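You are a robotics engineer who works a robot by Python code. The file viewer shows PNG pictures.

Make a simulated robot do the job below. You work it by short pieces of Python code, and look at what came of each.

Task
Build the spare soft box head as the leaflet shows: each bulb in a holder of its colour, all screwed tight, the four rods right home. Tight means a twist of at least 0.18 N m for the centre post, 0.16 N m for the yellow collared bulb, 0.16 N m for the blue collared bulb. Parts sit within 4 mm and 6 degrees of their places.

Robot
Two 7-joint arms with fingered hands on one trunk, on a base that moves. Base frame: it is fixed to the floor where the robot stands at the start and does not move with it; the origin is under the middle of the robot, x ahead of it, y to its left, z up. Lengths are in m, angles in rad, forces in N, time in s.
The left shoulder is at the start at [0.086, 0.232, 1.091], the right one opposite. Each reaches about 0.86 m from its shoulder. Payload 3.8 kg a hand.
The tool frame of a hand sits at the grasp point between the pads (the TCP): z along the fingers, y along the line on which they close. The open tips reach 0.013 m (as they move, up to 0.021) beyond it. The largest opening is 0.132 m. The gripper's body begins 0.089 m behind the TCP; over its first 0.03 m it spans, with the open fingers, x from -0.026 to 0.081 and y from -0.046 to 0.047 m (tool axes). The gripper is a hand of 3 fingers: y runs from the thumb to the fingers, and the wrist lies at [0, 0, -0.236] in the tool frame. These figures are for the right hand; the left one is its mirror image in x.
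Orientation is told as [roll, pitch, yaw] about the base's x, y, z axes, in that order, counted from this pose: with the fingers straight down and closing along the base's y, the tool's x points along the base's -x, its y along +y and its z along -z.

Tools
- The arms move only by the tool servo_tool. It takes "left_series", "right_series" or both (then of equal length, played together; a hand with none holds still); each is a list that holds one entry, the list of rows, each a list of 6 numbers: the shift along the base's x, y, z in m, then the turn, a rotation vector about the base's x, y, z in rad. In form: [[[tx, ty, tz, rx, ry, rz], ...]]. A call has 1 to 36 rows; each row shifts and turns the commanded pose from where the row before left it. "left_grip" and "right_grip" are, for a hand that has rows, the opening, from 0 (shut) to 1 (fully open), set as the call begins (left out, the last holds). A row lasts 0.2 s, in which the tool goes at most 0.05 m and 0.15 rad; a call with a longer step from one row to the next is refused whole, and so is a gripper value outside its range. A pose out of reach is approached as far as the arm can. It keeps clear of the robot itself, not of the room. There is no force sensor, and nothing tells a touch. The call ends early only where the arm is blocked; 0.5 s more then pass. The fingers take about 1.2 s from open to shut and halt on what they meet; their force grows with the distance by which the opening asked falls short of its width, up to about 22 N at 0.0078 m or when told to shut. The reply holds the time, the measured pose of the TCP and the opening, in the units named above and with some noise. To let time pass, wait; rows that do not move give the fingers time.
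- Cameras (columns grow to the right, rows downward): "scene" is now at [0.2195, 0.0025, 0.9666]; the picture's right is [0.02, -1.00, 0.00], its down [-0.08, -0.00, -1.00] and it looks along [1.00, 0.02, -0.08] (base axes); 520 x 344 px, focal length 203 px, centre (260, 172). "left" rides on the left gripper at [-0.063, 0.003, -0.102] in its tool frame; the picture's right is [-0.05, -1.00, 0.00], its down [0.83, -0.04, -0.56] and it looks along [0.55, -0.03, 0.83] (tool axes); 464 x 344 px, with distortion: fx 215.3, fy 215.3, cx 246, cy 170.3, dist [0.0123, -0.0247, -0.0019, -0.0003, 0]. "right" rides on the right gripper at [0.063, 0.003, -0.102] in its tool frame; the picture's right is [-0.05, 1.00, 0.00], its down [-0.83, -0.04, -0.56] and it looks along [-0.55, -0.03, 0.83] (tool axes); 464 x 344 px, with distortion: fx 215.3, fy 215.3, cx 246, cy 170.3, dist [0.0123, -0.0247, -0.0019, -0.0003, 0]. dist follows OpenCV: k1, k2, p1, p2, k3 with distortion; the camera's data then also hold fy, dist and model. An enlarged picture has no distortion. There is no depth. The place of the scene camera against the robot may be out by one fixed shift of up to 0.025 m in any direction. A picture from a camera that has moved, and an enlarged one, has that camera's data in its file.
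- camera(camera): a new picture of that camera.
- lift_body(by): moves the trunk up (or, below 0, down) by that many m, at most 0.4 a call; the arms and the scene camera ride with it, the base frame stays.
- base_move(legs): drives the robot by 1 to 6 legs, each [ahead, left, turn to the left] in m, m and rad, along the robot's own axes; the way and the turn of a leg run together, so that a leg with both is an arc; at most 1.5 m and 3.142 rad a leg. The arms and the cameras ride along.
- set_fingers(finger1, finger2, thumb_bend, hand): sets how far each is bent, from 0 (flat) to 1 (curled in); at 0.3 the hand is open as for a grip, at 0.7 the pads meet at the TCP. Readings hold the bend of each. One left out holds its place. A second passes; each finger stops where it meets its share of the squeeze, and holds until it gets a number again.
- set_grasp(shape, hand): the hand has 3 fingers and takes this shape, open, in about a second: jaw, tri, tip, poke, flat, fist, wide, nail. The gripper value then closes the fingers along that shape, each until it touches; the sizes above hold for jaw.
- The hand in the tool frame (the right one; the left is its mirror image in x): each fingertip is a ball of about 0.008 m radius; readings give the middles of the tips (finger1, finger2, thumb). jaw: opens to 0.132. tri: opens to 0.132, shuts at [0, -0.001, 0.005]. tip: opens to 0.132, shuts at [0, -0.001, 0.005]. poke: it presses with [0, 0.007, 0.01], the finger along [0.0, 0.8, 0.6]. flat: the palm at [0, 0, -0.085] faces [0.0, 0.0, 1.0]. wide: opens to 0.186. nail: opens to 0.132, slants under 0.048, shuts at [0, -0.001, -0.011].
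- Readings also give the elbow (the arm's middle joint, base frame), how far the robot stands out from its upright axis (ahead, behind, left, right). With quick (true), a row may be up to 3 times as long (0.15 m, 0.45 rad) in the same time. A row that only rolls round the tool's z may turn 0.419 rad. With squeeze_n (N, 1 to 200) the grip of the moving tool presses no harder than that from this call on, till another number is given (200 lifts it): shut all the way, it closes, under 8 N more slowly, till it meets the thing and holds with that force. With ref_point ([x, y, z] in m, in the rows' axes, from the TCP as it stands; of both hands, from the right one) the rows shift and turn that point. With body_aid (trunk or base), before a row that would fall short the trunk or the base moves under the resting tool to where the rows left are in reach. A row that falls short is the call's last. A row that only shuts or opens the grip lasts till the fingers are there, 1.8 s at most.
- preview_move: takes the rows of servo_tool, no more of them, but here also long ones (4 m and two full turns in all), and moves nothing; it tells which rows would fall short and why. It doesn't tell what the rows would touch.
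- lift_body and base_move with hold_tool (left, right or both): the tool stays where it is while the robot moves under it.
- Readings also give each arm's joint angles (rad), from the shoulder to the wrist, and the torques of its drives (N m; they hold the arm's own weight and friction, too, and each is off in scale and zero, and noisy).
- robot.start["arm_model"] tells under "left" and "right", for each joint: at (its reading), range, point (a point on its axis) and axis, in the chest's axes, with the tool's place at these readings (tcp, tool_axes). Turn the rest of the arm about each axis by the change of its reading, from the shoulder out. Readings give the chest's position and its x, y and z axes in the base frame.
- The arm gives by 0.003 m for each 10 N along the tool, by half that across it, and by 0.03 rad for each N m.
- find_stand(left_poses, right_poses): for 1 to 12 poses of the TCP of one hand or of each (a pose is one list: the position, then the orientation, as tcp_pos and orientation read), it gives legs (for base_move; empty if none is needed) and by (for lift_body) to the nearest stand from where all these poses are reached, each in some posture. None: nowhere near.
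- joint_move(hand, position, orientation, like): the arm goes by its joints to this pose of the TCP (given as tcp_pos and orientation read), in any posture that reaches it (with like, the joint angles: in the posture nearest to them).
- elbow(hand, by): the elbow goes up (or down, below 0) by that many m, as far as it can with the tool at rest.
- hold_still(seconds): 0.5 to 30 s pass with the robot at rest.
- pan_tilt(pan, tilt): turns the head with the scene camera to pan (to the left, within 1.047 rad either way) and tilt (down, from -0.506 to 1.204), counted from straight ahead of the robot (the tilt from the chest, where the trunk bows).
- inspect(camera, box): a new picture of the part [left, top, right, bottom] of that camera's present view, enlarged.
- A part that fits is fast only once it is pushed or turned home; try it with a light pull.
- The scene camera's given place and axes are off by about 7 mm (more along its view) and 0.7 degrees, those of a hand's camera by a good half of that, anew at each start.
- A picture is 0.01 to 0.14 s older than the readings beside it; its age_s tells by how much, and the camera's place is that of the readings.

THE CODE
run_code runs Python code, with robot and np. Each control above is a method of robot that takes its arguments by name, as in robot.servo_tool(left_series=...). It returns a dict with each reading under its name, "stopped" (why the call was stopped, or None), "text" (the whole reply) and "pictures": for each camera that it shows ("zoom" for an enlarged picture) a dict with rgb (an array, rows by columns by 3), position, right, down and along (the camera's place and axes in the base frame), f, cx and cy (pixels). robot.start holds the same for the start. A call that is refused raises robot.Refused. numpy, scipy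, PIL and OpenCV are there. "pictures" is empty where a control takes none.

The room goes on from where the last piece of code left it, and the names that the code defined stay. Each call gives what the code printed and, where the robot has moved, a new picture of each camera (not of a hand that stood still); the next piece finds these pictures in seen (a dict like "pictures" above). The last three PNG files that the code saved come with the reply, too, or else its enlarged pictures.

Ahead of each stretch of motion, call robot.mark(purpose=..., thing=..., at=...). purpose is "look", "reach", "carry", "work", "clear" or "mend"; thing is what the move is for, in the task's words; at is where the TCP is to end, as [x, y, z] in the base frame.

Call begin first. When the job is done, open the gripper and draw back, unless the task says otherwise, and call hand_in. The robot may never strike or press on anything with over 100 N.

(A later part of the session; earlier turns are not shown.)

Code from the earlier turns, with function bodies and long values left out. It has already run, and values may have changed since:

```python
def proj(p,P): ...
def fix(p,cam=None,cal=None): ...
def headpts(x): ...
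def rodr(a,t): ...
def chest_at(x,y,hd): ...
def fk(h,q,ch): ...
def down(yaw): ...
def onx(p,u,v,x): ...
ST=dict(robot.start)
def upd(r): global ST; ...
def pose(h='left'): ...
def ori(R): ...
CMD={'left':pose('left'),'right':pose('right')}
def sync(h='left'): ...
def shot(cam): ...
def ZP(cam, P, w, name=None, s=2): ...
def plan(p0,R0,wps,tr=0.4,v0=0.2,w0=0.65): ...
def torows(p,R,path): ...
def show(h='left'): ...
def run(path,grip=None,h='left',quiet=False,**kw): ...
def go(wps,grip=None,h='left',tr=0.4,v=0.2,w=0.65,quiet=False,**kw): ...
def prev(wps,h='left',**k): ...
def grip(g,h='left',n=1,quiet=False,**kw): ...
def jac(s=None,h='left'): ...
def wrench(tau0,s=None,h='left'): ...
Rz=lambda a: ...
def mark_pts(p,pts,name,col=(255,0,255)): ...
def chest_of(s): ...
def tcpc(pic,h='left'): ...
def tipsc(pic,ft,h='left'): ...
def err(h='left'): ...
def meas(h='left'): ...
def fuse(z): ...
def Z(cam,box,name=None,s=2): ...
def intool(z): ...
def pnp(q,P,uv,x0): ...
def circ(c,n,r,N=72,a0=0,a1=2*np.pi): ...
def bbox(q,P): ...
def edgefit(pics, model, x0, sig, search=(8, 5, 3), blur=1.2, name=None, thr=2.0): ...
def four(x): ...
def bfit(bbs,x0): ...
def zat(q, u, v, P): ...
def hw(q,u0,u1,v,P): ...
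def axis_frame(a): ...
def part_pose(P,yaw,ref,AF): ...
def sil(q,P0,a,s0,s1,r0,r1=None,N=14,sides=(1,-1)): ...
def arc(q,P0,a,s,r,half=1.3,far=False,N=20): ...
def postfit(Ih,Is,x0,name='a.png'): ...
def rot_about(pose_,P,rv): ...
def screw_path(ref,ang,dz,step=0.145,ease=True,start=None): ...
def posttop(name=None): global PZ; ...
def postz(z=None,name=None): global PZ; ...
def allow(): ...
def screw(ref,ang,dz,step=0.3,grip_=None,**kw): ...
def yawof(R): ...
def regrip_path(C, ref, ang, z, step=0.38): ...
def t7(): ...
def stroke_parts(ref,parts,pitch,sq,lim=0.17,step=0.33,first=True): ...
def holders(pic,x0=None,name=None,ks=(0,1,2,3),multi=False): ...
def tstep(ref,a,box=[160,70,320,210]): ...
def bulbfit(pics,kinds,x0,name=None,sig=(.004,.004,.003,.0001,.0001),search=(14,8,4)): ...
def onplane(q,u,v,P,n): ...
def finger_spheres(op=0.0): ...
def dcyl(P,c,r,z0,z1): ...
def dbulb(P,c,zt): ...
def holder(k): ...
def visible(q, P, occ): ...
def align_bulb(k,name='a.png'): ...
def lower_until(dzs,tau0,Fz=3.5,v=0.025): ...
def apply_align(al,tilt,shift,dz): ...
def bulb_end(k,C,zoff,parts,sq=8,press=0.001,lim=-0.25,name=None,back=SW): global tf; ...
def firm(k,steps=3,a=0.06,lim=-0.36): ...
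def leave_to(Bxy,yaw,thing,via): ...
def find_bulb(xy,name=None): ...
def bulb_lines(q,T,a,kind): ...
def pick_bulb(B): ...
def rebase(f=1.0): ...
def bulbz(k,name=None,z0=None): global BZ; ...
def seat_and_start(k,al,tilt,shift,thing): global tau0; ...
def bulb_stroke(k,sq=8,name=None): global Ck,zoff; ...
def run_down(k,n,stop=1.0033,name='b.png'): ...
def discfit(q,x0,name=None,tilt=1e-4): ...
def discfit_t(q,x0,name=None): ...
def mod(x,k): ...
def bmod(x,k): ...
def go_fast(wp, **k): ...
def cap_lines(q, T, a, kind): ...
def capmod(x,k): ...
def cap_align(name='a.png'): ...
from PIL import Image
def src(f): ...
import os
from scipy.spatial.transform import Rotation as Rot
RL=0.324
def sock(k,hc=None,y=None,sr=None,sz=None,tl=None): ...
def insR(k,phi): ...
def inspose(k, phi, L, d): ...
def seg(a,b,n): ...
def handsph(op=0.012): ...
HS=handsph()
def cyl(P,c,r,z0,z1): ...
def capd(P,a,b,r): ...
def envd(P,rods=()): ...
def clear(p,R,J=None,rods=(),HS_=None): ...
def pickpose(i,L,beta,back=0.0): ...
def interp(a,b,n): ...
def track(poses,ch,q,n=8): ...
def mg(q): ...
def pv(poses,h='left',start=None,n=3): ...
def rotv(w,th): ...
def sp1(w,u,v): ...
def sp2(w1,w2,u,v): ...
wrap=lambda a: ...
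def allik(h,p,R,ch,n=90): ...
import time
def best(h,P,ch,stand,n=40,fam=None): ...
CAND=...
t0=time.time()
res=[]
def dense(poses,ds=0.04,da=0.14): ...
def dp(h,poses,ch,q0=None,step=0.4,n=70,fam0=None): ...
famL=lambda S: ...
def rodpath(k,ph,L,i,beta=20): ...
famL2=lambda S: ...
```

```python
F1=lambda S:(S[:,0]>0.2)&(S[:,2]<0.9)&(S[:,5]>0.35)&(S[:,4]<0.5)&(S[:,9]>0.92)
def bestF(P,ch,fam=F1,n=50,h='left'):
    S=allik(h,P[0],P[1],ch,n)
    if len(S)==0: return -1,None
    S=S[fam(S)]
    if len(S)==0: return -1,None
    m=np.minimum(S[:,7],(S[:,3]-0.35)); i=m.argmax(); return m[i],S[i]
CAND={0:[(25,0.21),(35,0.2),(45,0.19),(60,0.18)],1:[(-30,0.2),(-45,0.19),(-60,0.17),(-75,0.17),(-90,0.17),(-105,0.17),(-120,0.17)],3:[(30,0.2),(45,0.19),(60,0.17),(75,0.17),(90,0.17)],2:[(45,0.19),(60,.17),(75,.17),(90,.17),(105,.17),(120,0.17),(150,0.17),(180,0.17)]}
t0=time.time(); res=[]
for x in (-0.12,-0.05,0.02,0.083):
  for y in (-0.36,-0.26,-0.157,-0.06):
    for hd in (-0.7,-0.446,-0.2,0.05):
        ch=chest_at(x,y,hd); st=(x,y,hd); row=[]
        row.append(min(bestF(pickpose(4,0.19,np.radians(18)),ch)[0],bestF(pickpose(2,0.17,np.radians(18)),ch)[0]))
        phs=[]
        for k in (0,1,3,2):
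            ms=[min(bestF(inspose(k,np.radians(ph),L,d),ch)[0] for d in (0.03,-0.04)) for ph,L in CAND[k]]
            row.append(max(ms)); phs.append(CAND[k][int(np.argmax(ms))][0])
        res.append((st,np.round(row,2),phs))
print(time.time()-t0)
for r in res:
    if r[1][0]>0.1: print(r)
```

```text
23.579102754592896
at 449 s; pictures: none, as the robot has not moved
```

```python
F1=lambda S:(S[:,0]>0.2)&(S[:,2]<0.9)&(S[:,5]>0.35)&(S[:,4]<0.5)&(S[:,10]>0.92)
t0=time.time(); res=[]
for x in (-0.12,-0.05,0.02,0.083):
  for y in (-0.36,-0.26,-0.157,-0.06):
    for hd in (-0.7,-0.446,-0.2,0.05):
        ch=chest_at(x,y,hd); st=(x,y,hd); row=[]
        row.append(min(bestF(pickpose(4,0.19,np.radians(18)),ch,F1)[0],bestF(pickpose(2,0.17,np.radians(18)),ch,F1)[0]))
        if row[0]<0.05: continue
        phs=[]
        for k in (0,1,3,2):
            ms=[min(bestF(inspose(k,np.radians(ph),L,d),ch,F1)[0] for d in (0.03,-0.04)) for ph,L in CAND[k]]
            row.append(max(ms)); phs.append(CAND[k][int(np.argmax(ms))][0])
        res.append((st,np.round(row,2),phs))
print(time.time()-t0)
for r in res: print(r)
```

```text
18.728996515274048
((-0.12, -0.36, -0.7), array([ 0.32, -1.  ,  0.3 ,  0.18, -1.  ]), [25, -45, 45, 45])
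((-0.12, -0.36, -0.446), array([ 0.29, -1.  ,  0.45,  0.68, -1.  ]), [25, -45, 60, 45])
((-0.12, -0.36, -0.2), array([ 0.13, -1.  ,  0.37,  0.65, -1.  ]), [25, -45, 60, 45])
((-0.12, -0.26, -0.7), array([ 0.45, -1.  ,  0.27,  0.21, -1.  ]), [25, -30, 30, 45])
((-0.12, -0.26, -0.446), array([ 0.38, -1.  ,  0.57,  0.94,  0.13]), [25, -30, 45, 90])
((-0.12, -0.157, -0.7), array([ 0.48, -1.  ,  0.18,  0.25,  0.06]), [25, -30, 30, 60])
((-0.12, -0.157, -0.446), array([ 0.36, -1.  ,  0.37,  0.89,  0.23]), [25, -45, 30, 75])
((-0.12, -0.06, -0.7), array([ 0.45, -1.  ,  0.2 ,  0.4 ,  0.14]), [25, -30, 45, 45])
((-0.05, -0.36, -0.7), array([ 0.39, -1.  ,  0.36,  0.11, -1.  ]), [25, -30, 30, 45])
((-0.05, -0.36, -0.446), array([ 0.46, -1.  ,  0.45,  0.25, -1.  ]), [25, -30, 45, 45])
((-0.05, -0.36, -0.2), array([ 0.38, -1.  ,  0.53,  0.83,  0.09]), [25, -45, 45, 90])
((-0.05, -0.36, 0.05), array([ 0.23, -1.  ,  0.47,  0.69,  0.29]), [25, -45, 45, 105])
((-0.05, -0.26, -0.7), array([ 0.49, -1.  ,  0.09,  0.07, -1.  ]), [25, -30, 30, 45])
((-0.05, -0.26, -0.446), array([ 0.53, -1.  ,  0.32,  0.78,  0.17]), [25, -30, 45, 75])
((-0.05, -0.26, -0.2), array([ 0.44, -1.  ,  0.47,  0.91,  0.2 ]), [25, -45, 45, 75])
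((-0.05, -0.157, -0.7), array([ 0.54,  0.24, -1.  ,  0.07, -1.  ]), [25, -30, 90, 45])
((-0.05, -0.157, -0.446), array([ 0.53, -1.  ,  0.29,  0.87,  0.18]), [25, -30, 30, 60])
((-0.05, -0.157, -0.2), array([ 0.44, -1.  ,  0.34,  0.99,  0.42]), [25, -60, 30, 60])
((-0.05, -0.06, -0.7), array([ 0.55,  0.47,  0.02,  0.15, -1.  ]), [25, -30, 45, 45])
((-0.05, -0.06, -0.446), array([0.46, 0.33, 0.23, 0.73, 0.25]), [25, -45, 30, 45])
((0.02, -0.36, -0.7), array([ 0.24, -1.  ,  0.22, -1.  , -1.  ]), [25, -30, 30, 45])
((0.02, -0.36, -0.446), array([ 0.46, -1.  ,  0.19,  0.18, -1.  ]), [25, -30, 30, 45])
((0.02, -0.36, -0.2), array([ 0.54, -1.  ,  0.52,  0.96,  0.06]), [25, -30, 45, 105])
((0.02, -0.36, 0.05), array([ 0.43, -1.  ,  0.52,  1.01,  0.35]), [25, -30, 45, 90])
((0.02, -0.26, -0.7), array([ 0.35,  0.32, -1.  , -1.  , -1.  ]), [25, -30, 30, 45])
((0.02, -0.26, -0.446), array([0.5 , 0.31, 0.1 , 0.15, 0.03]), [25, -30, 30, 75])
((0.02, -0.26, -0.2), array([ 0.57, -1.  ,  0.43,  0.93,  0.26]), [25, -30, 30, 75])
((0.02, -0.26, 0.05), array([ 0.48, -1.  ,  0.39,  0.91,  0.45]), [25, -30, 30, 75])
((0.02, -0.157, -0.7), array([ 0.43,  0.47, -1.  ,  0.09, -1.  ]), [45, -30, 90, 45])
((0.02, -0.157, -0.446), array([0.63, 0.49, 0.13, 0.21, 0.07]), [35, -30, 45, 45])
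((0.02, -0.157, -0.2), array([0.56, 0.44, 0.34, 0.72, 0.28]), [25, -45, 30, 60])
((0.02, -0.157, 0.05), array([ 0.45, -1.  ,  0.28,  0.87,  0.52]), [25, -45, 30, 75])
((0.02, -0.06, -0.7), array([ 0.61,  0.45, -1.  ,  0.07, -1.  ]), [35, -30, 75, 45])
((0.02, -0.06, -0.446), array([0.62, 0.46, 0.11, 0.45, 0.03]), [25, -30, 30, 45])
((0.02, -0.06, -0.2), array([0.48, 0.54, 0.15, 0.57, 0.37]), [25, -60, 30, 45])
((0.083, -0.36, -0.7), array([ 0.09,  0.07,  0.01, -1.  , -1.  ]), [25, -30, 30, 45])
((0.083, -0.36, -0.446), array([ 0.27,  0.2 ,  0.03,  0.03, -1.  ]), [25, -30, 30, 45])
((0.083, -0.36, -0.2), array([ 0.41, -1.  ,  0.32,  0.68,  0.13]), [25, -30, 30, 90])
((0.083, -0.36, 0.05), array([ 0.58, -1.  ,  0.44,  0.85,  0.16]), [25, -45, 45, 90])
((0.083, -0.26, -0.7), array([ 0.12,  0.33, -1.  , -1.  , -1.  ]), [45, -30, 30, 45])
((0.083, -0.26, -0.446), array([ 0.28,  0.46, -1.  , -1.  , -1.  ]), [35, -30, 30, 45])
((0.083, -0.26, -0.2), array([0.48, 0.5 , 0.29, 0.7 , 0.13]), [25, -30, 30, 60])
((0.083, -0.26, 0.05), array([0.59, 0.19, 0.43, 0.82, 0.41]), [25, -45, 30, 75])
((0.083, -0.157, -0.7), array([ 0.23,  0.34, -1.  , -1.  , -1.  ]), [45, -30, 30, 45])
((0.083, -0.157, -0.446), array([ 0.42,  0.49, -1.  ,  0.03, -1.  ]), [25, -30, 45, 45])
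((0.083, -0.157, -0.2), array([0.63, 0.5 , 0.23, 0.48, 0.22]), [25, -30, 30, 45])
((0.083, -0.157, 0.05), array([0.59, 0.56, 0.25, 0.62, 0.48]), [25, -60, 30, 60])
((0.083, -0.06, -0.7), array([ 0.41,  0.33, -1.  , -1.  , -1.  ]), [45, -30, 30, 45])
((0.083, -0.06, -0.446), array([ 0.66,  0.34, -1.  ,  0.22, -1.  ]), [25, -30, 30, 45])
((0.083, -0.06, -0.2), array([0.59, 0.43, 0.13, 0.37, 0.34]), [25, -45, 30, 45])
((0.083, -0.06, 0.05), array([0.44, 0.53, 0.09, 0.52, 0.47]), [25, -60, 30, 60])
at 449 s; pictures: none, as the robot has not moved
```

```python
INST={0:(),1:(0,),3:(0,1),2:(0,1,3)}
def evalins(k,ph,L,ch,rods=None):
    out=[]
    for d in (0.03,-0.04):
        P=inspose(k,np.radians(ph),L,d); m,s=bestF(P,ch,F1,60)
        if s is None: return -1,(-1,''),None
        J=fk('left',s[:7],ch)[2]; out.append((m,clear(*P,J,INST[k] if rods is None else rods),s))
    return min(o[0] for o in out),min(o[1] for o in out),out[1][2]
for st in [(0.05,-0.18,-0.05),(0.06,-0.21,-0.05),(0.05,-0.17,-0.12),(0.07,-0.2,0.05)]:
    ch=chest_at(*st); print('stand',st,'pick',[np.round(bestF(pickpose(i,L,np.radians(b)),ch,F1)[0],2) for i,L,b in [(4,0.2,20),(3,0.18,20),(2,.18,20),(1,.17,0)]])
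    for k in (0,1,3,2):
        for ph,L in CAND[k]:
            m,c,s=evalins(k,ph,L,ch)
            if m>0.08: print('  ',k,ph,L,'m %.2f'%m,c,np.round(s[:7],1),np.round(s[8:],2))
```

```text
stand (0.05, -0.18, -0.05) pick [np.float64(0.58), np.float64(0.59), np.float64(0.59), np.float64(0.51)]
   0 25 0.21 m 0.39 (0.035, 'disc') [ 2.3  1.3 -2.   1.1 -2.3  1.2 -0.2] [0.39 0.24 1.18]
   1 -30 0.2 m 0.15 (0.033, 'b1') [ 2.8  1.7 -2.4  1.8 -2.3  1.9  0.7] [0.26 0.33 1.2 ]
   1 -45 0.19 m 0.36 (0.033, 'b1') [ 0.4  2.1 -0.1  2.  -2.4  1.7  0.8] [0.22 0.34 1.2 ]
   1 -60 0.17 m 0.26 (0.045, 'b1') [ 0.5  2.3 -0.5  2.2 -2.6  1.4  1.1] [0.2  0.31 1.25]
   3 30 0.2 m 0.71 (0.033, 'b2') [ 0.9  1.5 -0.1  1.8 -1.8  0.7 -1.7] [0.28 0.35 1.04]
   3 45 0.19 m 0.49 (0.033, 'b2') [ 0.9  1.5 -0.3  2.  -2.4  0.8 -1. ] [0.28 0.35 1.05]
   2 45 0.19 m 0.24 (0.005, 'rod1') [ 2.5  1.9 -2.3  1.3 -0.1  1.8  2.5] [0.24 0.35 1.17]
   2 60 0.17 m 0.43 (0.015, 'rod1') [ 2.2  2.  -2.1  1.5  0.1  1.6  2.4] [0.2  0.36 1.15]
   2 75 0.17 m 0.28 (0.043, 'b1') [ 1.4  2.1 -1.6  1.7  0.4  1.4  2.1] [0.16 0.36 1.18]
   2 90 0.17 m 0.15 (0.05, 'b1') [ 1.9  2.2 -2.   1.9  0.5  1.2  2. ] [0.11 0.36 1.17]
stand (0.06, -0.21, -0.05) pick [np.float64(0.59), np.float64(0.59), np.float64(0.6), np.float64(0.42)]
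   0 25 0.21 m 0.40 (0.035, 'disc') [ 2.3  1.3 -2.   1.1 -2.3  1.2 -0.2] [0.39 0.22 1.18]
   0 35 0.2 m 0.12 (0.034, 'b3') [ 2.2  1.2 -1.9  1.  -2.3  1.3 -0.2] [0.42 0.19 1.17]
   1 -30 0.2 m 0.17 (0.033, 'b1') [ 2.8  1.8 -2.4  1.8 -2.4  1.8  0.6] [0.25 0.31 1.19]
   1 -45 0.19 m 0.43 (0.033, 'b1') [ 0.7  2.1 -0.5  2.  -2.4  1.6  0.8] [0.21 0.31 1.21]
   1 -60 0.17 m 0.22 (0.045, 'b1') [ 0.5  2.3 -0.6  2.2 -2.6  1.2  1.2] [0.21 0.27 1.27]
   3 30 0.2 m 0.74 (0.033, 'b2') [ 0.8  1.5 -0.   1.8 -1.6  0.7 -1.8] [0.27 0.33 1.06]
   3 45 0.19 m 0.52 (0.033, 'b2') [ 0.8  1.7 -0.2  2.  -2.3  0.6 -1. ] [0.26 0.33 1.09]
   2 45 0.19 m 0.15 (0.005, 'rod1') [ 2.5  1.9 -2.4  1.2 -0.1  1.9  2.4] [0.25 0.32 1.17]
   2 60 0.17 m 0.36 (0.015, 'rod1') [ 2.3  2.  -2.2  1.4  0.   1.6  2.4] [0.2  0.33 1.15]
   2 75 0.17 m 0.28 (0.043, 'b1') [ 1.4  2.1 -1.5  1.6  0.4  1.5  2.1] [0.17 0.33 1.19]
   2 90 0.17 m 0.14 (0.05, 'b1') [ 1.8  2.2 -2.   1.8  0.5  1.3  2. ] [0.12 0.33 1.17]
stand (0.05, -0.17, -0.12) pick [np.float64(0.59), np.float64(0.59), np.float64(0.61), np.float64(0.46)]
   0 25 0.21 m 0.55 (0.035, 'disc') [ 2.3  1.4 -1.9  1.2 -2.3  1.3 -0.2] [0.4  0.26 1.18]
   0 35 0.2 m 0.34 (0.034, 'b3') [ 2.2  1.3 -1.9  1.1 -2.3  1.4 -0.2] [0.42 0.23 1.17]
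   1 -45 0.19 m 0.36 (0.033, 'b1') [ 0.8  2.2 -0.6  2.1 -2.3  1.6  0.8] [0.23 0.33 1.22]
   1 -60 0.17 m 0.23 (0.045, 'b1') [ 0.7  2.3 -0.8  2.3 -2.6  1.4  1.1] [0.21 0.31 1.26]
   3 30 0.2 m 0.66 (0.033, 'b2') [ 0.7  1.8 -0.2  1.9 -1.6  0.5 -1.5] [0.27 0.36 1.12]
   3 45 0.19 m 0.46 (0.033, 'b2') [ 0.7  1.3  0.2  2.1 -2.4  1.  -1.3] [0.3  0.33 0.97]
   2 45 0.19 m 0.26 (0.005, 'rod1') [ 1.5  2.  -1.4  1.4 -0.   1.7  2.5] [0.24 0.36 1.17]
   2 60 0.17 m 0.32 (0.015, 'rod1') [ 1.7  2.1 -1.7  1.6  0.1  1.5  2.3] [0.2  0.36 1.17]
   2 75 0.17 m 0.18 (0.043, 'b1') [ 1.4  2.2 -1.6  1.7  0.4  1.4  2.1] [0.18 0.35 1.2 ]
stand (0.07, -0.2, 0.05) pick [np.float64(0.56), np.float64(0.59), np.float64(0.59), np.float64(0.5)]
   0 25 0.21 m 0.31 (0.035, 'disc') [ 2.3  1.2 -1.9  1.1 -2.2  1.2 -0.2] [0.39 0.23 1.18]
   1 -30 0.2 m 0.16 (0.033, 'b1') [ 2.6  1.6 -2.3  1.8 -2.3  1.8  0.7] [0.26 0.32 1.21]
   1 -45 0.19 m 0.31 (0.033, 'b1') [ 2.5  1.8 -2.2  2.  -2.6  1.7  0.7] [0.21 0.34 1.18]
   1 -60 0.17 m 0.24 (0.045, 'b1') [ 0.3  2.2 -0.2  2.1 -2.6  1.3  1. ] [0.19 0.31 1.24]
   3 30 0.2 m 0.74 (0.033, 'b2') [ 1.1  1.4 -0.2  1.8 -1.8  0.8 -1.7] [0.28 0.33 1.02]
   3 45 0.19 m 0.53 (0.033, 'b2') [ 1.   1.3 -0.2  2.  -2.3  0.9 -1.3] [0.28 0.33 1.  ]
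   3 90 0.17 m 0.09 (0.04, 'leaf') [ 2.5  1.  -2.5  2.  -2.8  1.6  0.4] [0.4  0.17 1.24]
   2 45 0.19 m 0.20 (0.005, 'rod1') [ 2.3  1.7 -2.2  1.3 -0.   1.8  2.4] [0.24 0.33 1.17]
   2 60 0.17 m 0.42 (0.015, 'rod1') [ 0.7  1.8 -0.4  1.4  0.   1.6  2.5] [0.19 0.36 1.13]
   2 75 0.17 m 0.39 (0.043, 'b1') [ 1.6  2.  -1.6  1.6  0.3  1.4  2.2] [0.16 0.35 1.17]
   2 90 0.17 m 0.26 (0.05, 'b1') [ 1.8  2.1 -1.9  1.8  0.5  1.2  2. ] [0.12 0.35 1.17]
   2 105 0.17 m 0.09 (0.063, 'b1') [ 2.3  2.3 -2.4  2.   0.5  0.9  2. ] [0.06 0.35 1.11]
at 449 s; pictures: none, as the robot has not moved
```

```python
def listsol(h,P,ch,qref,rods,top=2,mmin=0.15):
    S=allik(h,P[0],P[1],ch,60); S=S[(S[:,7]>mmin)&(S[:,3]>0.55)]
    if len(S)==0: return []
    sc=np.linalg.norm(S[:,:7]-qref,axis=1)-4*np.minimum(S[:,7],0.5); i=sc.argmin(); s=S[i]
    HH=HS.copy()
    if h=='right': HH[:,0]*=-1
    return 'm %.2f d %.1f'%(s[7],np.linalg.norm(s[:7]-qref)),np.round(s[:7],1),np.round(s[8:],2),clear(*P,fk(h,s[:7],ch)[2],rods,HH)
flipR=lambda P:(P[0],P[1]@np.diag([-1,-1,1.]))
for st in [(0.05,-0.18,-0.1),(-0.03,-0.2,-0.1)]:
    ch=chest_at(*st); m,s=bestF(pickpose(1,0.17,0),ch,F1); qp=s[:7]; print('stand',st,np.round(qp,1))
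    for ph in (60,75,90,105,120,135,150,180,-150,-120,-90):
        print('  L',ph,listsol('left',inspose(2,np.radians(ph),0.17,-0.02),ch,qp,(0,1,3)))
    qr=np.array(ST['right_joint angles']); o=listsol('right',flipR(pickpose(1,0.17,0)),ch,qr,()); print(' right pick',o); qp=o[1]
    for ph in (150,180,-150,-120,-90):
        print('  R',ph,listsol('right',flipR(inspose(2,np.radians(ph),0.17,-0.02)),ch,qp,(0,1,3)))
```

```text
stand (0.05, -0.18, -0.1) [ 2.5  0.9 -1.9  2.1 -1.2  1.1 -1.7]
  L 60 ('m 0.45 d 4.6', array([ 1.9,  2.1, -1.8,  1.5,  0.1,  1.6,  2.4]), array([0.19, 0.36, 1.16]), (0.024, 'rod1'))
  L 75 ('m 0.30 d 3.6', array([ 0.9,  2.3, -1.3,  1.7, -2.6, -1.5, -1.1]), array([0.18, 0.33, 1.23]), (0.061, 'b1'))
  L 90 ('m 0.24 d 3.2', array([ 1.4,  2.3, -1.7,  1.9, -2.5, -1.3, -1.2]), array([0.13, 0.34, 1.21]), (0.067, 'b1'))
  L 105 ('m 0.18 d 3.1', array([ 1.4,  2.4, -1.8,  2.1, -2.2, -1.2, -1.5]), array([0.11, 0.33, 1.22]), (0.077, 'b1'))
  L 120 ('m 0.19 d 3.1', array([ 1.4,  2.4, -1.9,  2.3, -1.9, -1.2, -1.8]), array([0.12, 0.33, 1.22]), (0.085, 'b1'))
  L 135 []
  L 150 []
  L 180 []
  L -150 []
  L -120 ('m 0.34 d 3.9', array([ 0.9, -0.1,  0.1,  2. ,  1.1,  1.5, -0.4]), array([ 0.28, -0.01,  0.77]), (0.001, 'table'))
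  L -90 ('m 0.22 d 3.9', array([ 1.3, -0.1,  0.6,  1.7,  0.8,  1.8, -0.2]), array([ 0.37, -0.06,  0.85]), (-0.021, 'table'))
 right pick ('m 0.50 d 1.8', array([ 2.1,  0.6, -1.4,  1.7,  1.7, -1.5, -1.5]), array([ 0.43, -0.45,  1.13]), (0.009, 'table'))
  R 150 []
  R 180 []
  R -150 ('m 0.37 d 2.9', array([ 2.1, -0. , -1.8,  1.4, -0.8, -1.1, -2.5]), array([ 0.4 , -0.28,  1.06]), (0.066, 'table'))
  R -120 ('m 0.32 d 2.1', array([ 1.6, -0.1, -0.9,  1.2,  2.4, -0.4, -0.4]), array([ 0.38, -0.31,  0.92]), (0.012, 'table'))
  R -90 []
stand (-0.03, -0.2, -0.1) [ 2.3  1.  -1.7  1.8 -1.3  1.3 -1.9]
  L 60 ('m 0.32 d 4.7', array([ 2. ,  1.8, -1.9,  1.1,  0.2,  1.7,  2.4]), array([0.19, 0.32, 1.15]), (0.024, 'rod1'))
  L 75 ('m 0.42 d 4.3', array([ 0.1,  2.1, -0.4,  1.4, -2.4, -1.6, -1.1]), array([0.17, 0.3 , 1.2 ]), (0.061, 'b1'))
  L 90 ('m 0.45 d 3.3', array([ 1.2,  2.1, -1.4,  1.7, -2.4, -1.3, -1.1]), array([0.12, 0.33, 1.19]), (0.067, 'b1'))
  L 105 ('m 0.37 d 3.0', array([ 1.6,  2.2, -1.8,  1.9, -2.2, -1.1, -1.4]), array([0.08, 0.33, 1.18]), (0.077, 'b1'))
  L 120 ('m 0.35 d 2.8', array([ 1.6,  2.2, -1.9,  2.1, -1.8, -1.1, -1.7]), array([0.07, 0.33, 1.18]), (0.085, 'b1'))
  L 135 ('m 0.27 d 2.8', array([ 1.9,  2.2, -2.2,  2.2, -1.6, -1.1, -2.1]), array([0.07, 0.34, 1.16]), (0.093, 'b1'))
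  L 150 ('m 0.15 d 3.1', array([ 2. ,  2.1, -2.4,  2.4, -1.2, -1.4, -2.4]), array([0.11, 0.34, 1.15]), (0.098, 'b1'))
  L 180 []
  L -150 ('m 0.37 d 4.1', array([ 0.7,  0.5, -0.1,  2.1,  1.7,  1.5, -0.4]), array([0.18, 0.14, 0.78]), (0.066, 'table'))
  L -120 ('m 0.32 d 3.9', array([ 1.1, -0.1,  0.4,  1.8,  1.1,  1.4, -0.2]), array([ 0.25, -0.06,  0.81]), (0.018, 'table'))
  L -90 ('m 0.27 d 4.1', array([ 1.6, -0.1,  0.9,  1.3,  0.7,  1.7,  0. ]), array([ 0.34, -0.1 ,  0.92]), (0.033, 'table'))
 right pick ('m 0.54 d 2.1', array([ 2.2,  0.4, -1.5,  1.3,  1.8, -1.5, -1.8]), array([ 0.35, -0.43,  1.14]), (0.009, 'table'))
  R 150 []
  R 180 []
  R -150 ('m 0.25 d 2.9', array([ 2.2, -0.2, -1.9,  1. , -0.9, -1. , -2.1]), array([ 0.3 , -0.26,  1.07]), (0.066, 'table'))
  R -120 []
  R -90 []
at 449 s; pictures: none, as the robot has not moved
```

```python
capP=np.array([0.6360,0.2805,1.04])
z0=ZP('scene',capP,30,'a.png')
robot.mark(purpose='work',thing='red cap',at=[0.6355,0.2801,1.0535])
p,R=CMD['left']
go([(p+[0,0,0.0040],R)],grip=0.0,v=0.03,tr=0.2,squeeze_n=3)
tau0=np.array(ST['left_joint torques']); m0=meas()[0]; print(m0)
go([(p+[0,0,0.0068],R)],v=0.015,tr=0.2)
print(meas()[0],wrench(tau0))
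z1=ZP('scene',capP,30,'b.png')
```

```text
t=450.2 tcp [0.6351 0.2807 1.051 ] ori [ 0.019 -0.008 -0.655] err mm [-0.4  0.6  0.3] rot [-0.001 -0.003  0.008] w 0.0122 stopped None
   q [1.621, 2.283, -1.07, 1.477, -1.178, 1.78, -2.058] tau [0.4, 7.29, 6.88, -2.28, 0.06, 0.23, -0.1] elbow [0.3454, 0.2996, 1.207]
[0.6352 0.2807 1.0512]
t=450.8 tcp [0.6347 0.2795 1.0536] ori [ 0.017 -0.005 -0.657] err mm [-0.8 -0.6  0.1] rot [-0.001  0.001  0.006] w 0.0137 stopped None
   q [1.62, 2.281, -1.065, 1.471, -1.18, 1.787, -2.058] tau [1.85, 9.08, 9.51, -3.3, -0.1, -0.04, -0.14] elbow [0.3454, 0.3014, 1.2089]
[0.6357 0.2801 1.0531] [ 1.06  0.37  8.58  0.02 -0.01 -0.04]
at 451 s; pictures: scene, a.png, b.png
```

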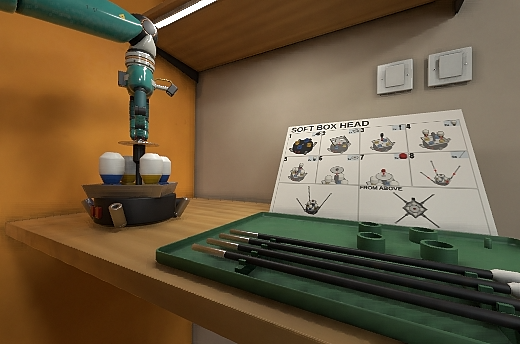

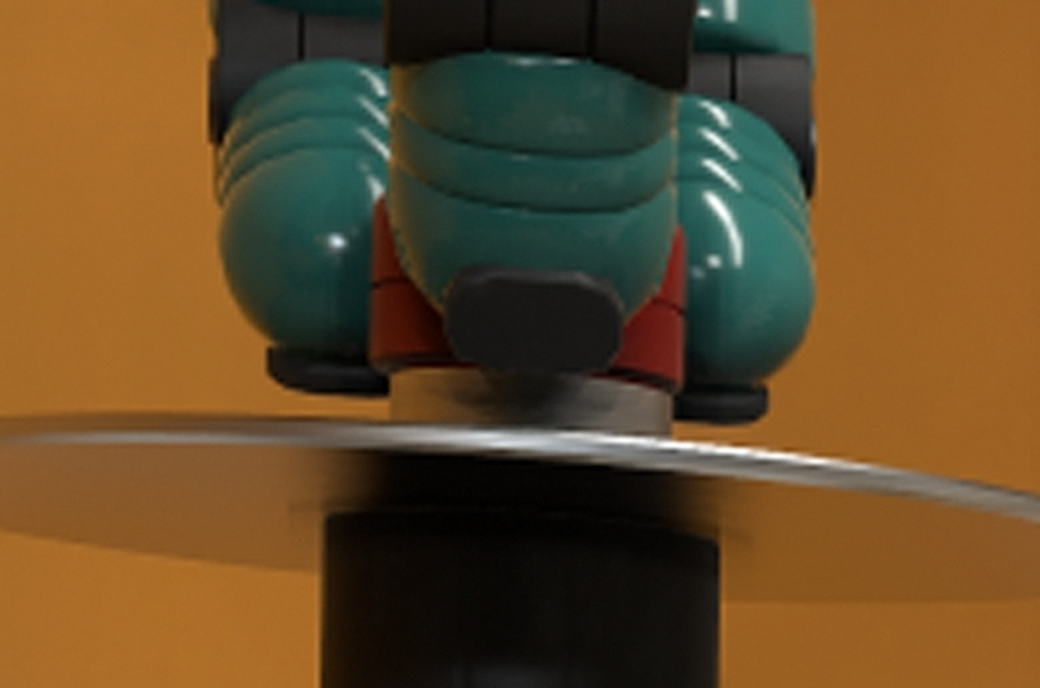

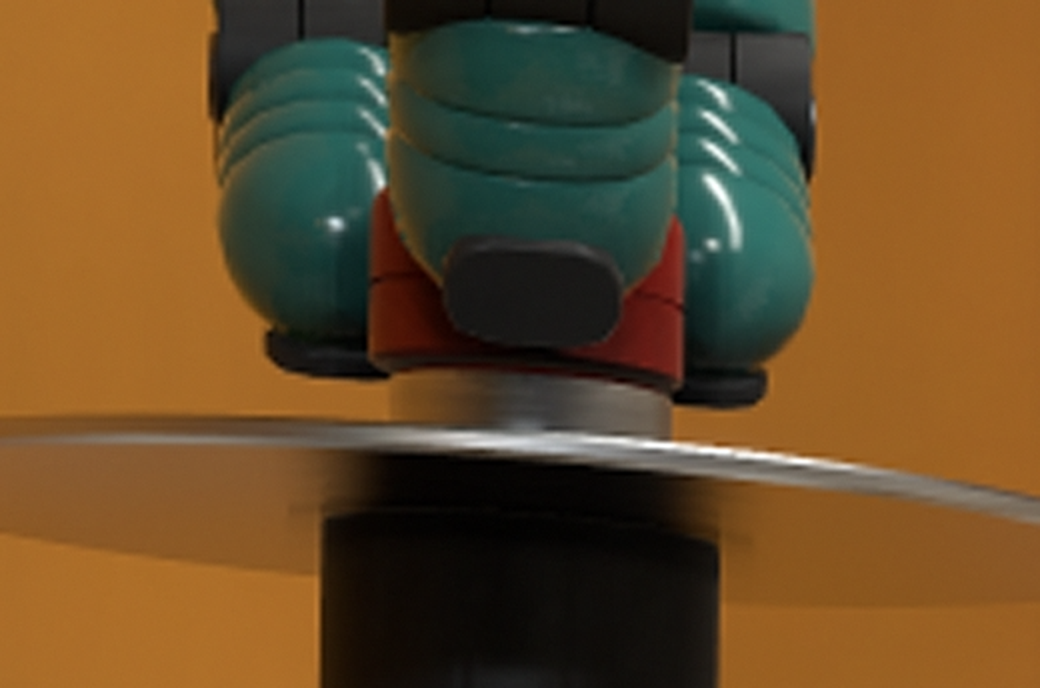

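```python
p,R=CMD['left']
robot.mark(purpose='clear',thing='red cap',at=[0.625,0.265,1.10])
run([(p,R),(p+[0,0,0.002],R)]+plan(p+[0,0,0.002],R,[(p+[0,0,0.025],R),(np.array([0.625,0.265,1.10]),R)],tr=0.3,v0=0.12),grip=0.2,squeeze_n=200)
z1=ZP('scene',capP,30,'b.png')
x0,y0,h0=ST['robot x, y, heading']; tx,ty,th=0.05,-0.18,-0.12
d=np.array([tx-x0,ty-y0]); hm=(h0+th)/2
leg=[float(d@[np.cos(hm),np.sin(hm)]),float(d@[-np.sin(hm),np.cos(hm)]),float(th-h0)]
print(leg)
robot.mark(purpose='reach',thing='first rod',at=[0.625,0.265,1.10])
r=upd(robot.base_move(legs=[leg],hold_tool='left')); print(r['text'] if r else ST['text'])
```

```text
t=453.2 tcp [0.6236 0.2663 1.0994] ori [ 0.018 -0.007 -0.657] err mm [-1.4  1.3 -0.6] rot [-0.001 -0.002  0.006] w 0.0259 stopped None
   q [1.482, 2.293, -0.84, 1.429, -1.134, 1.89, -2.035] tau [2.24, 10.49, 7.23, -2.72, -0.01, 0.0, -0.08] elbow [0.3425, 0.2905, 1.2266]
[-0.025044895373232175, -0.031340121501740426, 0.326]
time_s: 454.9
left_tcp_pos: [0.6237, 0.266, 1.0992]
left_orientation: [0.015, -0.005, -0.653]
left_gripper_width: 0.0259
left_shape: jaw
left_bend: [0.62, 0.62, 0.62]
left_fingertips: [[-0.0115, 0.0208, 0.0048], [0.0116, 0.0213, 0.0047], [0.0006, -0.0216, 0.004]]
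left_joint angles: [1.412, 2.075, -0.602, 1.342, -1.262, 1.995, -1.986]
left_joint torques: [4.98, 13.49, 7.13, -1.59, -0.01, -0.22, -0.07]
left_elbow: [0.3579, 0.299, 1.2032]
right_tcp_pos: [0.358, -0.4031, 1.1846]
right_orientation: [0.001, 0.0, -0.362]
right_gripper_width: 0.1318
right_shape: jaw
right_bend: [0.3, 0.3, 0.3]
right_fingertips: [[0.0121, 0.0742, 0.005], [-0.0115, 0.0741, 0.0048], [-0.0001, -0.075, 0.0045]]
right_joint angles: [2.606, 1.136, -1.126, 1.777, 2.335, -1.993, -0.106]
right_joint torques: [10.35, 1.71, 5.17, -2.83, -0.04, 0.12, -0.01]
right_elbow: [0.2226, -0.6265, 1.2806]
trunk travel left (down, up): [-0.375, 0.107]
robot x, y, heading: [0.0745, -0.1603, -0.365]
stands out: [0.45, 0.28, 0.659, 0.451]
chest position: [0.1109, -0.1779, 1.0729]
chest axes: [[0.8353, -0.3151, -0.4505], [0.353, 0.9356, 0.0001], [0.4215, -0.1591, 0.8928]]
head pan, tilt: [0.801, -0.002]
cut short: leg 1
at 455 s; pictures: scene, right, left, b.png
```

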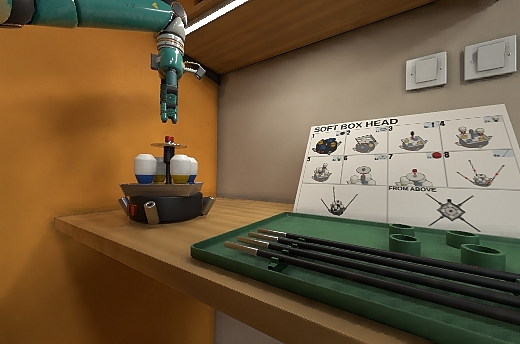

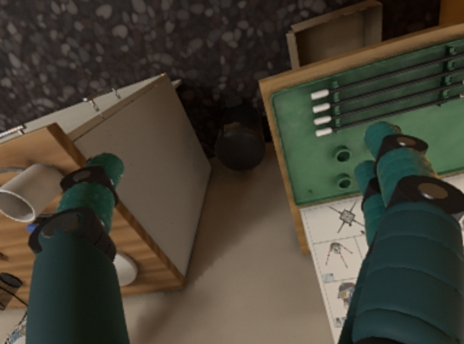

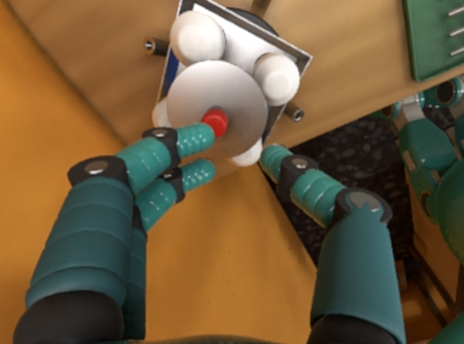

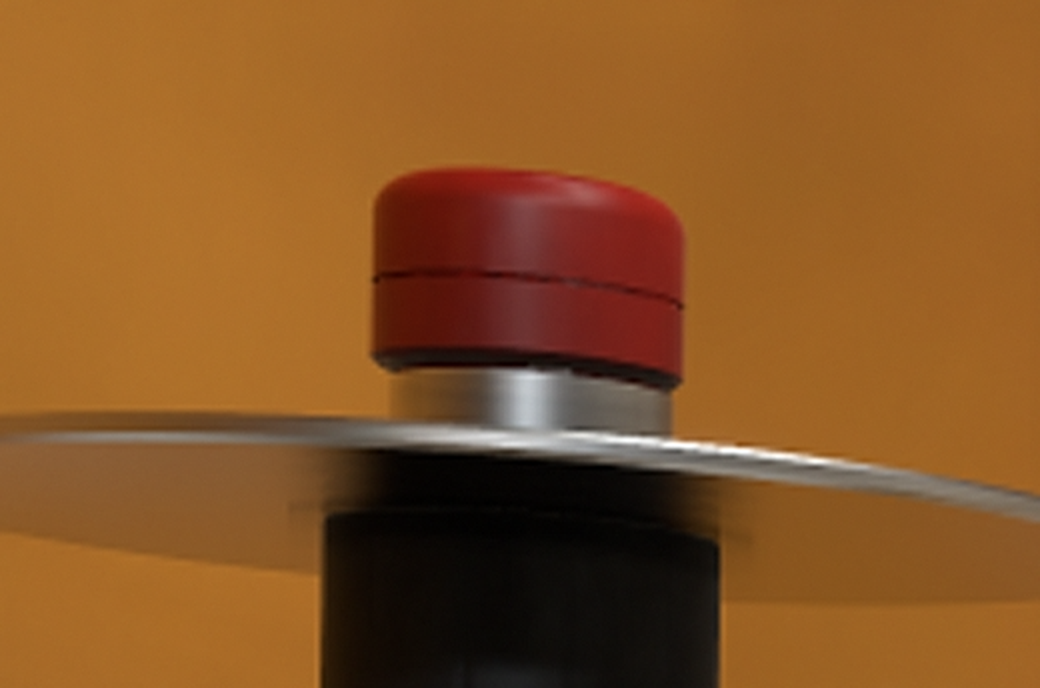

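```python
sync(); print(CMD['left'][0])
ch=chest_of(ST)
def jpath(qa,qb,ch,n,h='left'):
    return [fk(h,qa+(qb-qa)*t,ch)[:2] for t in np.linspace(0,1,n+1)[1:]]
def rodpts(P,L): return P[0]+np.outer(np.linspace(L,L-RL,18),P[1][:,0])+0.004*P[1][:,2]
def rodclear(P,L,rods=()):
    X=rodpts(P,L); D=envd(X,rods); 
    D['rhand']=capd(X,np.array(ST['right_tcp_pos']),np.array(ST['right_tcp_pos'])+[0,0,0.3],0.09)
    k=min(D,key=lambda k:D[k].min()); return round(float(D[k].min()-0.005),3),k
for ph,L in [(30,0.2),(35,0.195),(40,0.19),(45,0.19)]:
    print(ph,L,evalins(0,ph,L,ch)[:2],np.round(evalins(0,ph,L,ch)[2],2))
L0=0.19; ph0=np.radians(38); B0=np.radians(20)
pk=pickpose(4,L0,B0); up_=(pk[0]+[0,0,0.07],pk[1]); pre=inspose(0,ph0,L0,0.035)
qa=bestF(up_,ch,F1)[1][:7]; qb=bestF(pre,ch,F1)[1][:7]; print(np.round(qa,2),np.round(qb,2))
for P in jpath(qa,qb,ch,12): print(np.round(P[0],3),np.round(rodpts(P,L0)[0],3),rodclear(P,L0),clear(*P))
print()
for P in interp(up_,pre,12): print(np.round(P[0],3),np.round(rodpts(P,L0)[0],3),rodclear(P,L0),clear(*P))
```

```text
[0.6237 0.266  1.0992]
30 0.2 (np.float64(0.42350072908163394), (0.033, 'b3')) [ 2.41  1.84 -2.08  1.52 -2.44  1.5  -0.13  0.42  0.42  0.28  1.17]
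35 0.195 (np.float64(0.4412437258417228), (0.029, 'b3')) [ 2.34  1.77 -2.05  1.47 -2.42  1.57 -0.09  0.44  0.43  0.26  1.17]
40 0.19 (np.float64(0.39337739296176366), (0.028, 'b3')) [ 2.34  1.7  -2.12  1.4  -2.38  1.61 -0.06  0.39  0.45  0.25  1.18]
45 0.19 (np.float64(0.36140094840574033), (0.033, 'b3')) [ 2.34  1.61 -2.18  1.3  -2.32  1.65 -0.03  0.36  0.47  0.23  1.18]
[ 2.46  1.1  -1.91  1.68 -0.79  1.46 -2.04] [ 2.38  1.65 -2.02  1.18 -2.39  1.54 -0.29]
[ 0.599 -0.163  0.941] [0.584 0.026 0.95 ] (0.07, 'table') (0.067, 'leaf')
[ 0.646 -0.132  0.941] [0.593 0.05  0.956] (0.05, 'leaf') (0.038, 'leaf')
[ 0.691 -0.095  0.944] [0.601 0.072 0.959] (-0.016, 'leaf') (0.006, 'leaf')
[ 0.732 -0.052  0.951] [0.608 0.092 0.958] (-0.073, 'leaf') (-0.028, 'leaf')
[ 0.767 -0.005  0.961] [0.616 0.111 0.954] (-0.106, 'leaf') (-0.057, 'leaf')
[0.797 0.047 0.974] [0.628 0.131 0.948] (-0.026, 'leaf') (-0.049, 'leaf')
[0.819 0.103 0.989] [0.643 0.153 0.94 ] (0.001, 'back') (-0.029, 'leaf')
[0.834 0.16  1.007] [0.661 0.179 0.932] (-0.003, 'back') (0.008, 'leaf')
[0.842 0.219 1.028] [0.682 0.211 0.926] (0.004, 'refl') (0.042, 'leaf')
[0.841 0.277 1.05 ] [0.703 0.249 0.922] (-0.017, 'refl') (0.069, 'leaf')
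[0.833 0.334 1.073] [0.725 0.294 0.923] (0.002, 'refl') (0.096, 'leaf')
[0.818 0.388 1.098] [0.743 0.345 0.929] (0.044, 'refl') (0.087, 'wall')

[ 0.572 -0.14   0.957] [0.557 0.05  0.959] (0.091, 'table') (0.087, 'table')
[ 0.594 -0.092  0.97 ] [0.543 0.091 0.971] (0.104, 'table') (0.097, 'leaf')
[ 0.616 -0.044  0.983] [0.532 0.126 0.979] (0.067, 'leaf') (0.09, 'leaf')
[0.639 0.004 0.996] [0.524 0.155 0.981] (0.031, 'leaf') (0.085, 'leaf')
[0.661 0.052 1.008] [0.523 0.179 0.978] (-0.001, 'leaf') (0.074, 'leaf')
[0.684 0.1   1.021] [0.53  0.2   0.972] (-0.0, 'leaf') (0.064, 'leaf')
[0.706 0.148 1.034] [0.544 0.219 0.964] (0.011, 'b2') (0.068, 'leaf')
[0.729 0.196 1.047] [0.568 0.238 0.954] (-0.021, 'b2') (0.049, 'b3')
[0.751 0.244 1.06 ] [0.601 0.258 0.944] (-0.007, 'b3') (0.054, 'b3')
[0.773 0.292 1.072] [0.642 0.282 0.936] (-0.008, 'b3') (0.067, 'disc')
[0.796 0.34  1.085] [0.69  0.311 0.931] (-0.008, 'refl') (0.072, 'disc')
[0.818 0.388 1.098] [0.743 0.345 0.929] (0.044, 'refl') (0.087, 'wall')
at 455 s; pictures: none, as the robot has not moved
```

```python
from scipy.optimize import minimize
def envmin(X,rad,rods):
    D=envd(X,rods); rp=np.array(ST['right_tcp_pos'])
    D['rhand']=capd(X,rp+[0,0,0.03],rp+[0,0,0.3],0.085)
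    cp=fix(shot_scene)['position']; D['rhead']=np.linalg.norm(X-(cp-0.07*fix(shot_scene)['along']),axis=1)-0.12
    return D
shot_scene=shot('scene'); _cp=fix(shot_scene)['position']; _ca=fix(shot_scene)['along']
def pathclear(Ps,L,rods,hs=None):
    hs=HS if hs is None else hs
    loc=hs[:,:3]; rad=hs[:,3]
    if L is not None:
        loc=np.vstack([loc,np.c_[np.linspace(L,L-RL,18),np.zeros(18),np.full(18,0.004)]]); rad=np.r_[rad,np.full(18,0.005)]
    pp=np.array([P[0] for P in Ps]); RR=np.array([P[1] for P in Ps])
    X=(pp[:,None,:]+np.einsum('nij,mj->nmi',RR,loc)).reshape(-1,3)
    D=envd(X,rods); rp=np.array(ST['right_tcp_pos'])
    D['rhand']=capd(X,rp+[0,0,0.03],rp+[0,0,0.3],0.085); D['rhead']=np.linalg.norm(X-(_cp-0.07*_ca),axis=1)-0.12
    ks=list(D); A=np.array([(D[k].reshape(len(Ps),-1)-rad).min(1) for k in ks])
    return A.min(0),[ks[i] for i in A.argmin(0)]
def bez(a,b,x,n):
    # cubic Bezier in position, slerp plus bulge in rotation
    t=np.linspace(0,1,n+1)[:,None]; c1=a[0]+x[0:3]; c2=b[0]+x[3:6]
    p=(1-t)**3*a[0]+3*(1-t)**2*t*c1+3*(1-t)*t*t*c2+t**3*b[0]
    rv=Rot.from_matrix(b[1]@a[1].T).as_rotvec(); r1=x[6:9]; r2=rv+x[9:12]
    r=3*(1-t)**2*t*r1+3*(1-t)*t*t*r2+t**3*rv
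    R=Rot.from_rotvec(r).as_matrix()@a[1]
    return list(zip(p,R))
def optpath(a,b,L,rods,want=0.045,x0=None,n=24,ch=None,wj=0.0,mj=0.3,fam=None,hs=None,it=60):
    rv=Rot.from_matrix(b[1]@a[1].T).as_rotvec(); d=b[0]-a[0]
    if x0 is None: x0=np.r_[d/3+[0,0,0.12],-d/3+[0,0,0.12],rv/3,-rv/3]
    ca=pathclear([a],L,rods,hs)[0][0]; cb=pathclear([b],L,rods,hs)[0][0]; t=np.linspace(0,1,n+1)
    w=np.minimum(want,np.minimum(ca+0.15*t,cb+0.15*(1-t)))
    def cost(x):
        Ps=bez(a,b,x,n); p=np.array([P[0] for P in Ps]); R=Rot.from_matrix([P[1] for P in Ps])
        c=n*np.sum(np.diff(p,axis=0)**2)+0.04*n*np.sum((R[1:]*R[:-1].inv()).magnitude()**2)
        c+=300*np.sum(np.maximum(w-pathclear(Ps,L,rods,hs)[0],0)**2)
        if wj:
            for P in Ps[3:-1:3]:
                m=bestF(P,ch,fam or F1,30)[0]; c+=wj*max(mj-max(m,-0.2),0)**2
        return c
    o=minimize(cost,x0,method='L-BFGS-B',options=dict(maxiter=it,eps=2e-3 if wj else 1e-5))
    return o.x
def report(Ps,L,rods,ch,q0=None,fam0=None,hs=None):
    c,k=pathclear(Ps,L,rods,hs); m,cc,Q=dp('left',Ps,ch,q0=q0,fam0=fam0)
    print('dp',m,cc)
    for i in range(0,len(Ps),2):
        print(i,np.round(Ps[i][0],3),'%.3f'%c[i],k[i],'' if Q is None else (np.round(Q[i,:8],2),np.round(Q[i,8:],2)))
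    return Q
t0=time.time(); X0=optpath(up_,pre,L0,()); print(time.time()-t0,np.round(X0,2))
Ps=bez(up_,pre,X0,28); Q=report(Ps,L0,(),ch,fam0=famL)
```

```text
3.879533290863037 [-0.01  0.2   0.15 -0.01  0.    0.13  0.19 -0.56  0.65 -0.39 -0.12 -1.5 ]
dp 0.14557100095987696 0.9153313058754573
0 [ 0.549 -0.188  0.944] 0.072 table (array([ 2.19,  1.13, -1.51,  1.68, -0.96,  1.63, -1.9 ,  0.38]), array([0.54, 0.09, 1.17]))
2 [ 0.551 -0.143  0.976] 0.106 table (array([ 2.31,  1.3 , -1.55,  1.84, -0.99,  1.63, -1.75,  0.38]), array([0.52, 0.13, 1.2 ]))
4 [ 0.559 -0.093  1.007] 0.105 shelf (array([ 2.43,  1.46, -1.59,  1.95, -1.06,  1.67, -1.64,  0.34]), array([0.49, 0.18, 1.22]))
6 [ 0.574 -0.041  1.037] 0.096 shelf (array([ 2.49,  1.61, -1.55,  2.03, -1.17,  1.75, -1.58,  0.25]), array([0.46, 0.22, 1.22]))
8 [0.595 0.014 1.064] 0.095 b2 (array([ 2.49,  1.75, -1.47,  2.08, -1.31,  1.83, -1.56,  0.17]), array([0.43, 0.26, 1.2 ]))
10 [0.619 0.069 1.089] 0.075 disc (array([ 2.49,  1.88, -1.41,  2.1 , -1.48,  1.86, -1.59,  0.15]), array([0.4 , 0.28, 1.19]))
12 [0.646 0.123 1.11 ] 0.049 leaf (array([ 2.49,  1.99, -1.4 ,  2.1 , -1.66,  1.83, -1.63,  0.18]), array([0.37, 0.3 , 1.17]))
14 [0.674 0.176 1.128] 0.047 cap (array([ 2.43,  2.08, -1.38,  2.08, -1.85,  1.73, -1.64,  0.27]), array([0.35, 0.32, 1.16]))
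16 [0.703 0.225 1.141] 0.045 cap (array([ 2.31,  2.14, -1.34,  2.04, -2.01,  1.6 , -1.57,  0.41]), array([0.33, 0.32, 1.16]))
18 [0.731 0.27  1.149] 0.051 disc (array([ 2.19,  2.16, -1.34,  1.97, -2.17,  1.47, -1.42,  0.4 ]), array([0.33, 0.32, 1.17]))
20 [0.757 0.31  1.152] 0.053 b0 (array([ 2.07,  2.13, -1.33,  1.87, -2.32,  1.4 , -1.21,  0.43]), array([0.33, 0.32, 1.17]))
22 [0.78  0.343 1.149] 0.045 b0 (array([ 1.95,  2.06, -1.31,  1.75, -2.44,  1.39, -0.99,  0.42]), array([0.36, 0.31, 1.17]))
24 [0.799 0.368 1.139] 0.045 b0 (array([ 1.95,  1.95, -1.36,  1.59, -2.53,  1.45, -0.78,  0.33]), array([0.39, 0.3 , 1.17]))
26 [0.812 0.383 1.122] 0.043 refl (array([ 1.95,  1.82, -1.4 ,  1.41, -2.56,  1.53, -0.58,  0.3 ]), array([0.43, 0.27, 1.16]))
28 [0.818 0.388 1.098] 0.044 refl (array([ 1.95,  1.67, -1.43,  1.18, -2.54,  1.62, -0.38,  0.33]), array([0.46, 0.24, 1.16]))
at 455 s; pictures: none, as the robot has not moved
```

```python
def pvs(poses,h='left'):
    r=pv(poses,h,n=1); return r['text'].split('\n')[0]
hov=pickpose(4,L0,B0,0.045)
cur=CMD['left']
XA=optpath(cur,hov,None,(),want=0.05,x0=np.r_[(hov[0]-cur[0])/3,[0.02,0.08,0.08],Rot.from_matrix(hov[1]@cur[1].T).as_rotvec()/3,-Rot.from_matrix(hov[1]@cur[1].T).as_rotvec()/3])
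print(np.round(XA,2))
PA=bez(cur,hov,XA,16); report(PA,None,(),ch,q0=np.array(ST['left_joint angles']))
print(pvs(bez(cur,hov,XA,10)[1:]+[pk,up_]+bez(up_,pre,X0,18)[1:]+[inspose(0,ph0,L0,d) for d in (0,-0.045)]))
```

```text
[-0.07 -0.17  0.    0.03  0.16  0.05 -0.03 -0.05 -0.34  0.05 -0.13  0.34]
dp 0.07508625896461041 0.8293183487312972
0 [0.624 0.266 1.099] 0.034 shelf (array([ 1.12,  2.16, -0.45,  1.32, -1.14,  1.9 , -2.03,  0.11]), array([0.34, 0.29, 1.23]))
2 [0.602 0.204 1.094] 0.050 shelf (array([ 1.24,  2.19, -0.5 ,  1.56, -1.06,  1.86, -1.93,  0.15]), array([0.33, 0.29, 1.23]))
4 [0.588 0.145 1.079] 0.060 shelf (array([ 1.36,  2.08, -0.49,  1.73, -1.06,  1.89, -1.81,  0.11]), array([0.35, 0.3 , 1.2 ]))
6 [0.581 0.088 1.055] 0.069 shelf (array([ 1.59,  1.91, -0.64,  1.84, -1.08,  1.93, -1.7 ,  0.08]), array([0.4 , 0.29, 1.18]))
8 [0.578 0.032 1.027] 0.085 shelf (array([ 1.77,  1.77, -0.85,  1.9 , -1.09,  1.89, -1.67,  0.11]), array([0.43, 0.27, 1.16]))
10 [ 0.577 -0.022  0.996] 0.109 shelf (array([ 1.89,  1.62, -1.04,  1.9 , -1.09,  1.83, -1.68,  0.18]), array([0.47, 0.24, 1.16]))
12 [ 0.575 -0.077  0.965] 0.094 table (array([ 1.95,  1.46, -1.17,  1.85, -1.09,  1.76, -1.73,  0.24]), array([0.51, 0.19, 1.15]))
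14 [ 0.572 -0.132  0.938] 0.066 table (array([ 1.95,  1.27, -1.22,  1.75, -1.1 ,  1.74, -1.79,  0.27]), array([0.53, 0.14, 1.13]))
16 [ 0.564 -0.19   0.917] 0.044 table (array([ 1.95,  1.08, -1.24,  1.63, -1.12,  1.74, -1.87,  0.27]), array([0.55, 0.08, 1.12]))
every row is in reach
at 455 s; pictures: scene
```

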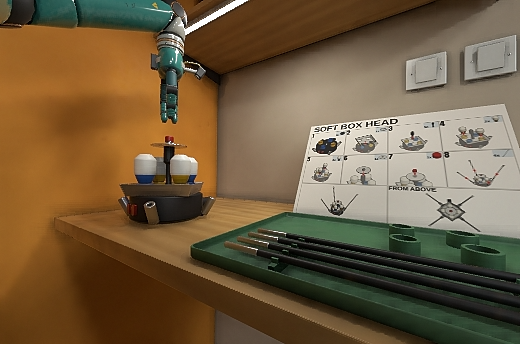

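```python
SKL={k:ZP('left',sock(k)[0]-0.01*sock(k)[1],56,None) for k in (0,2)}
SKS={k:ZP('scene',sock(k)[0]-0.015*sock(k)[1],44,None) for k in (1,2,3)}
def tile(ims,name,cols=3,h=None):
    ims=[np.asarray(i) for i in ims]; h=h or ims[0].shape[0]
    ims=[np.asarray(Image.fromarray(i).resize((int(i.shape[1]*h/i.shape[0]),h),Image.LANCZOS)) for i in ims]
    w=max(i.shape[1] for i in ims); rows=(len(ims)+cols-1)//cols; T=np.zeros((rows*h,cols*w,3),np.uint8)
    for n,i in enumerate(ims): T[n//cols*h:n//cols*h+h,n%cols*w:n%cols*w+i.shape[1]]=i
    Image.fromarray(T).save(name)
import cv2
def prj(p,P):
    q=fix(p) if not p.get('raw') else p
    P=np.atleast_2d(P); d=P-q['position']; x=d@q['right']; y=d@q['down']; z=d@q['along']
    return np.c_[q['cx']+q['f']*x/z,q['cy']+q['f']*y/z]
def ring(c,a,r,n=40):
    e1=np.cross(a,[0,0,1.]) if abs(a[2])<0.99 else np.cross(a,[1.,0,0]); e1/=np.linalg.norm(e1); e2=np.cross(a,e1); t=np.linspace(0,2*np.pi,n,endpoint=False)
    return c+r*(np.outer(np.cos(t),e1)+np.outer(np.sin(t),e2))
def ov(p,curves,s=2,gam=0.7):
    im=cv2.resize((255*(p['rgb']/255.)**gam).astype(np.uint8),None,fx=s,fy=s,interpolation=cv2.INTER_CUBIC)
    cols=[(255,0,255),(0,255,0),(0,255,255),(255,255,0)]
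    for n,C in enumerate(curves):
        for u,v_ in prj(p,C): cv2.circle(im,(int((u+0.5)*s),int((v_+0.5)*s)),2,cols[n%4],-1)
    return im
def sockcurves(k,**kw):
    m,a,n,t=sock(k,**kw); return [ring(m,a,0.01),ring(m,a,0.0059,24),ring(m-0.045*a,a,0.01)]
tile([ov(SKL[k],sockcurves(k)) for k in SKL]+[ov(SKS[k],sockcurves(k)) for k in SKS],'a.png',cols=3,h=520)
print(SKL[0]['f'],SKL[0]['rgb'].shape,SKL[0]['cx'],SKS[2]['f'],SKS[2]['cx'])
print(prj(SKL[0],sock(0)[0]),proj(fix(SKL[0]),sock(0)[0]))
```

```text
3541.8 (696, 928, 3) 1934.1 4803.0 3099.3
[[353.0737 325.0461]] [[353.0737 325.0461]]
at 455 s; pictures: none, as the robot has not moved
```

View a.png

```text
The path a.png is not an absolute path, it should start with `/`. Maybe you meant /a.png?
```

```python
tile([ov(SKL[k],sockcurves(k),s=1) for k in SKL]+[ov(SKS[k],sockcurves(k),s=1) for k in SKS],'a.png',cols=3,h=520)
print(os.getcwd())
```

```text
/workdir/runs/start0
at 455 s; pictures: none, as the robot has not moved
```

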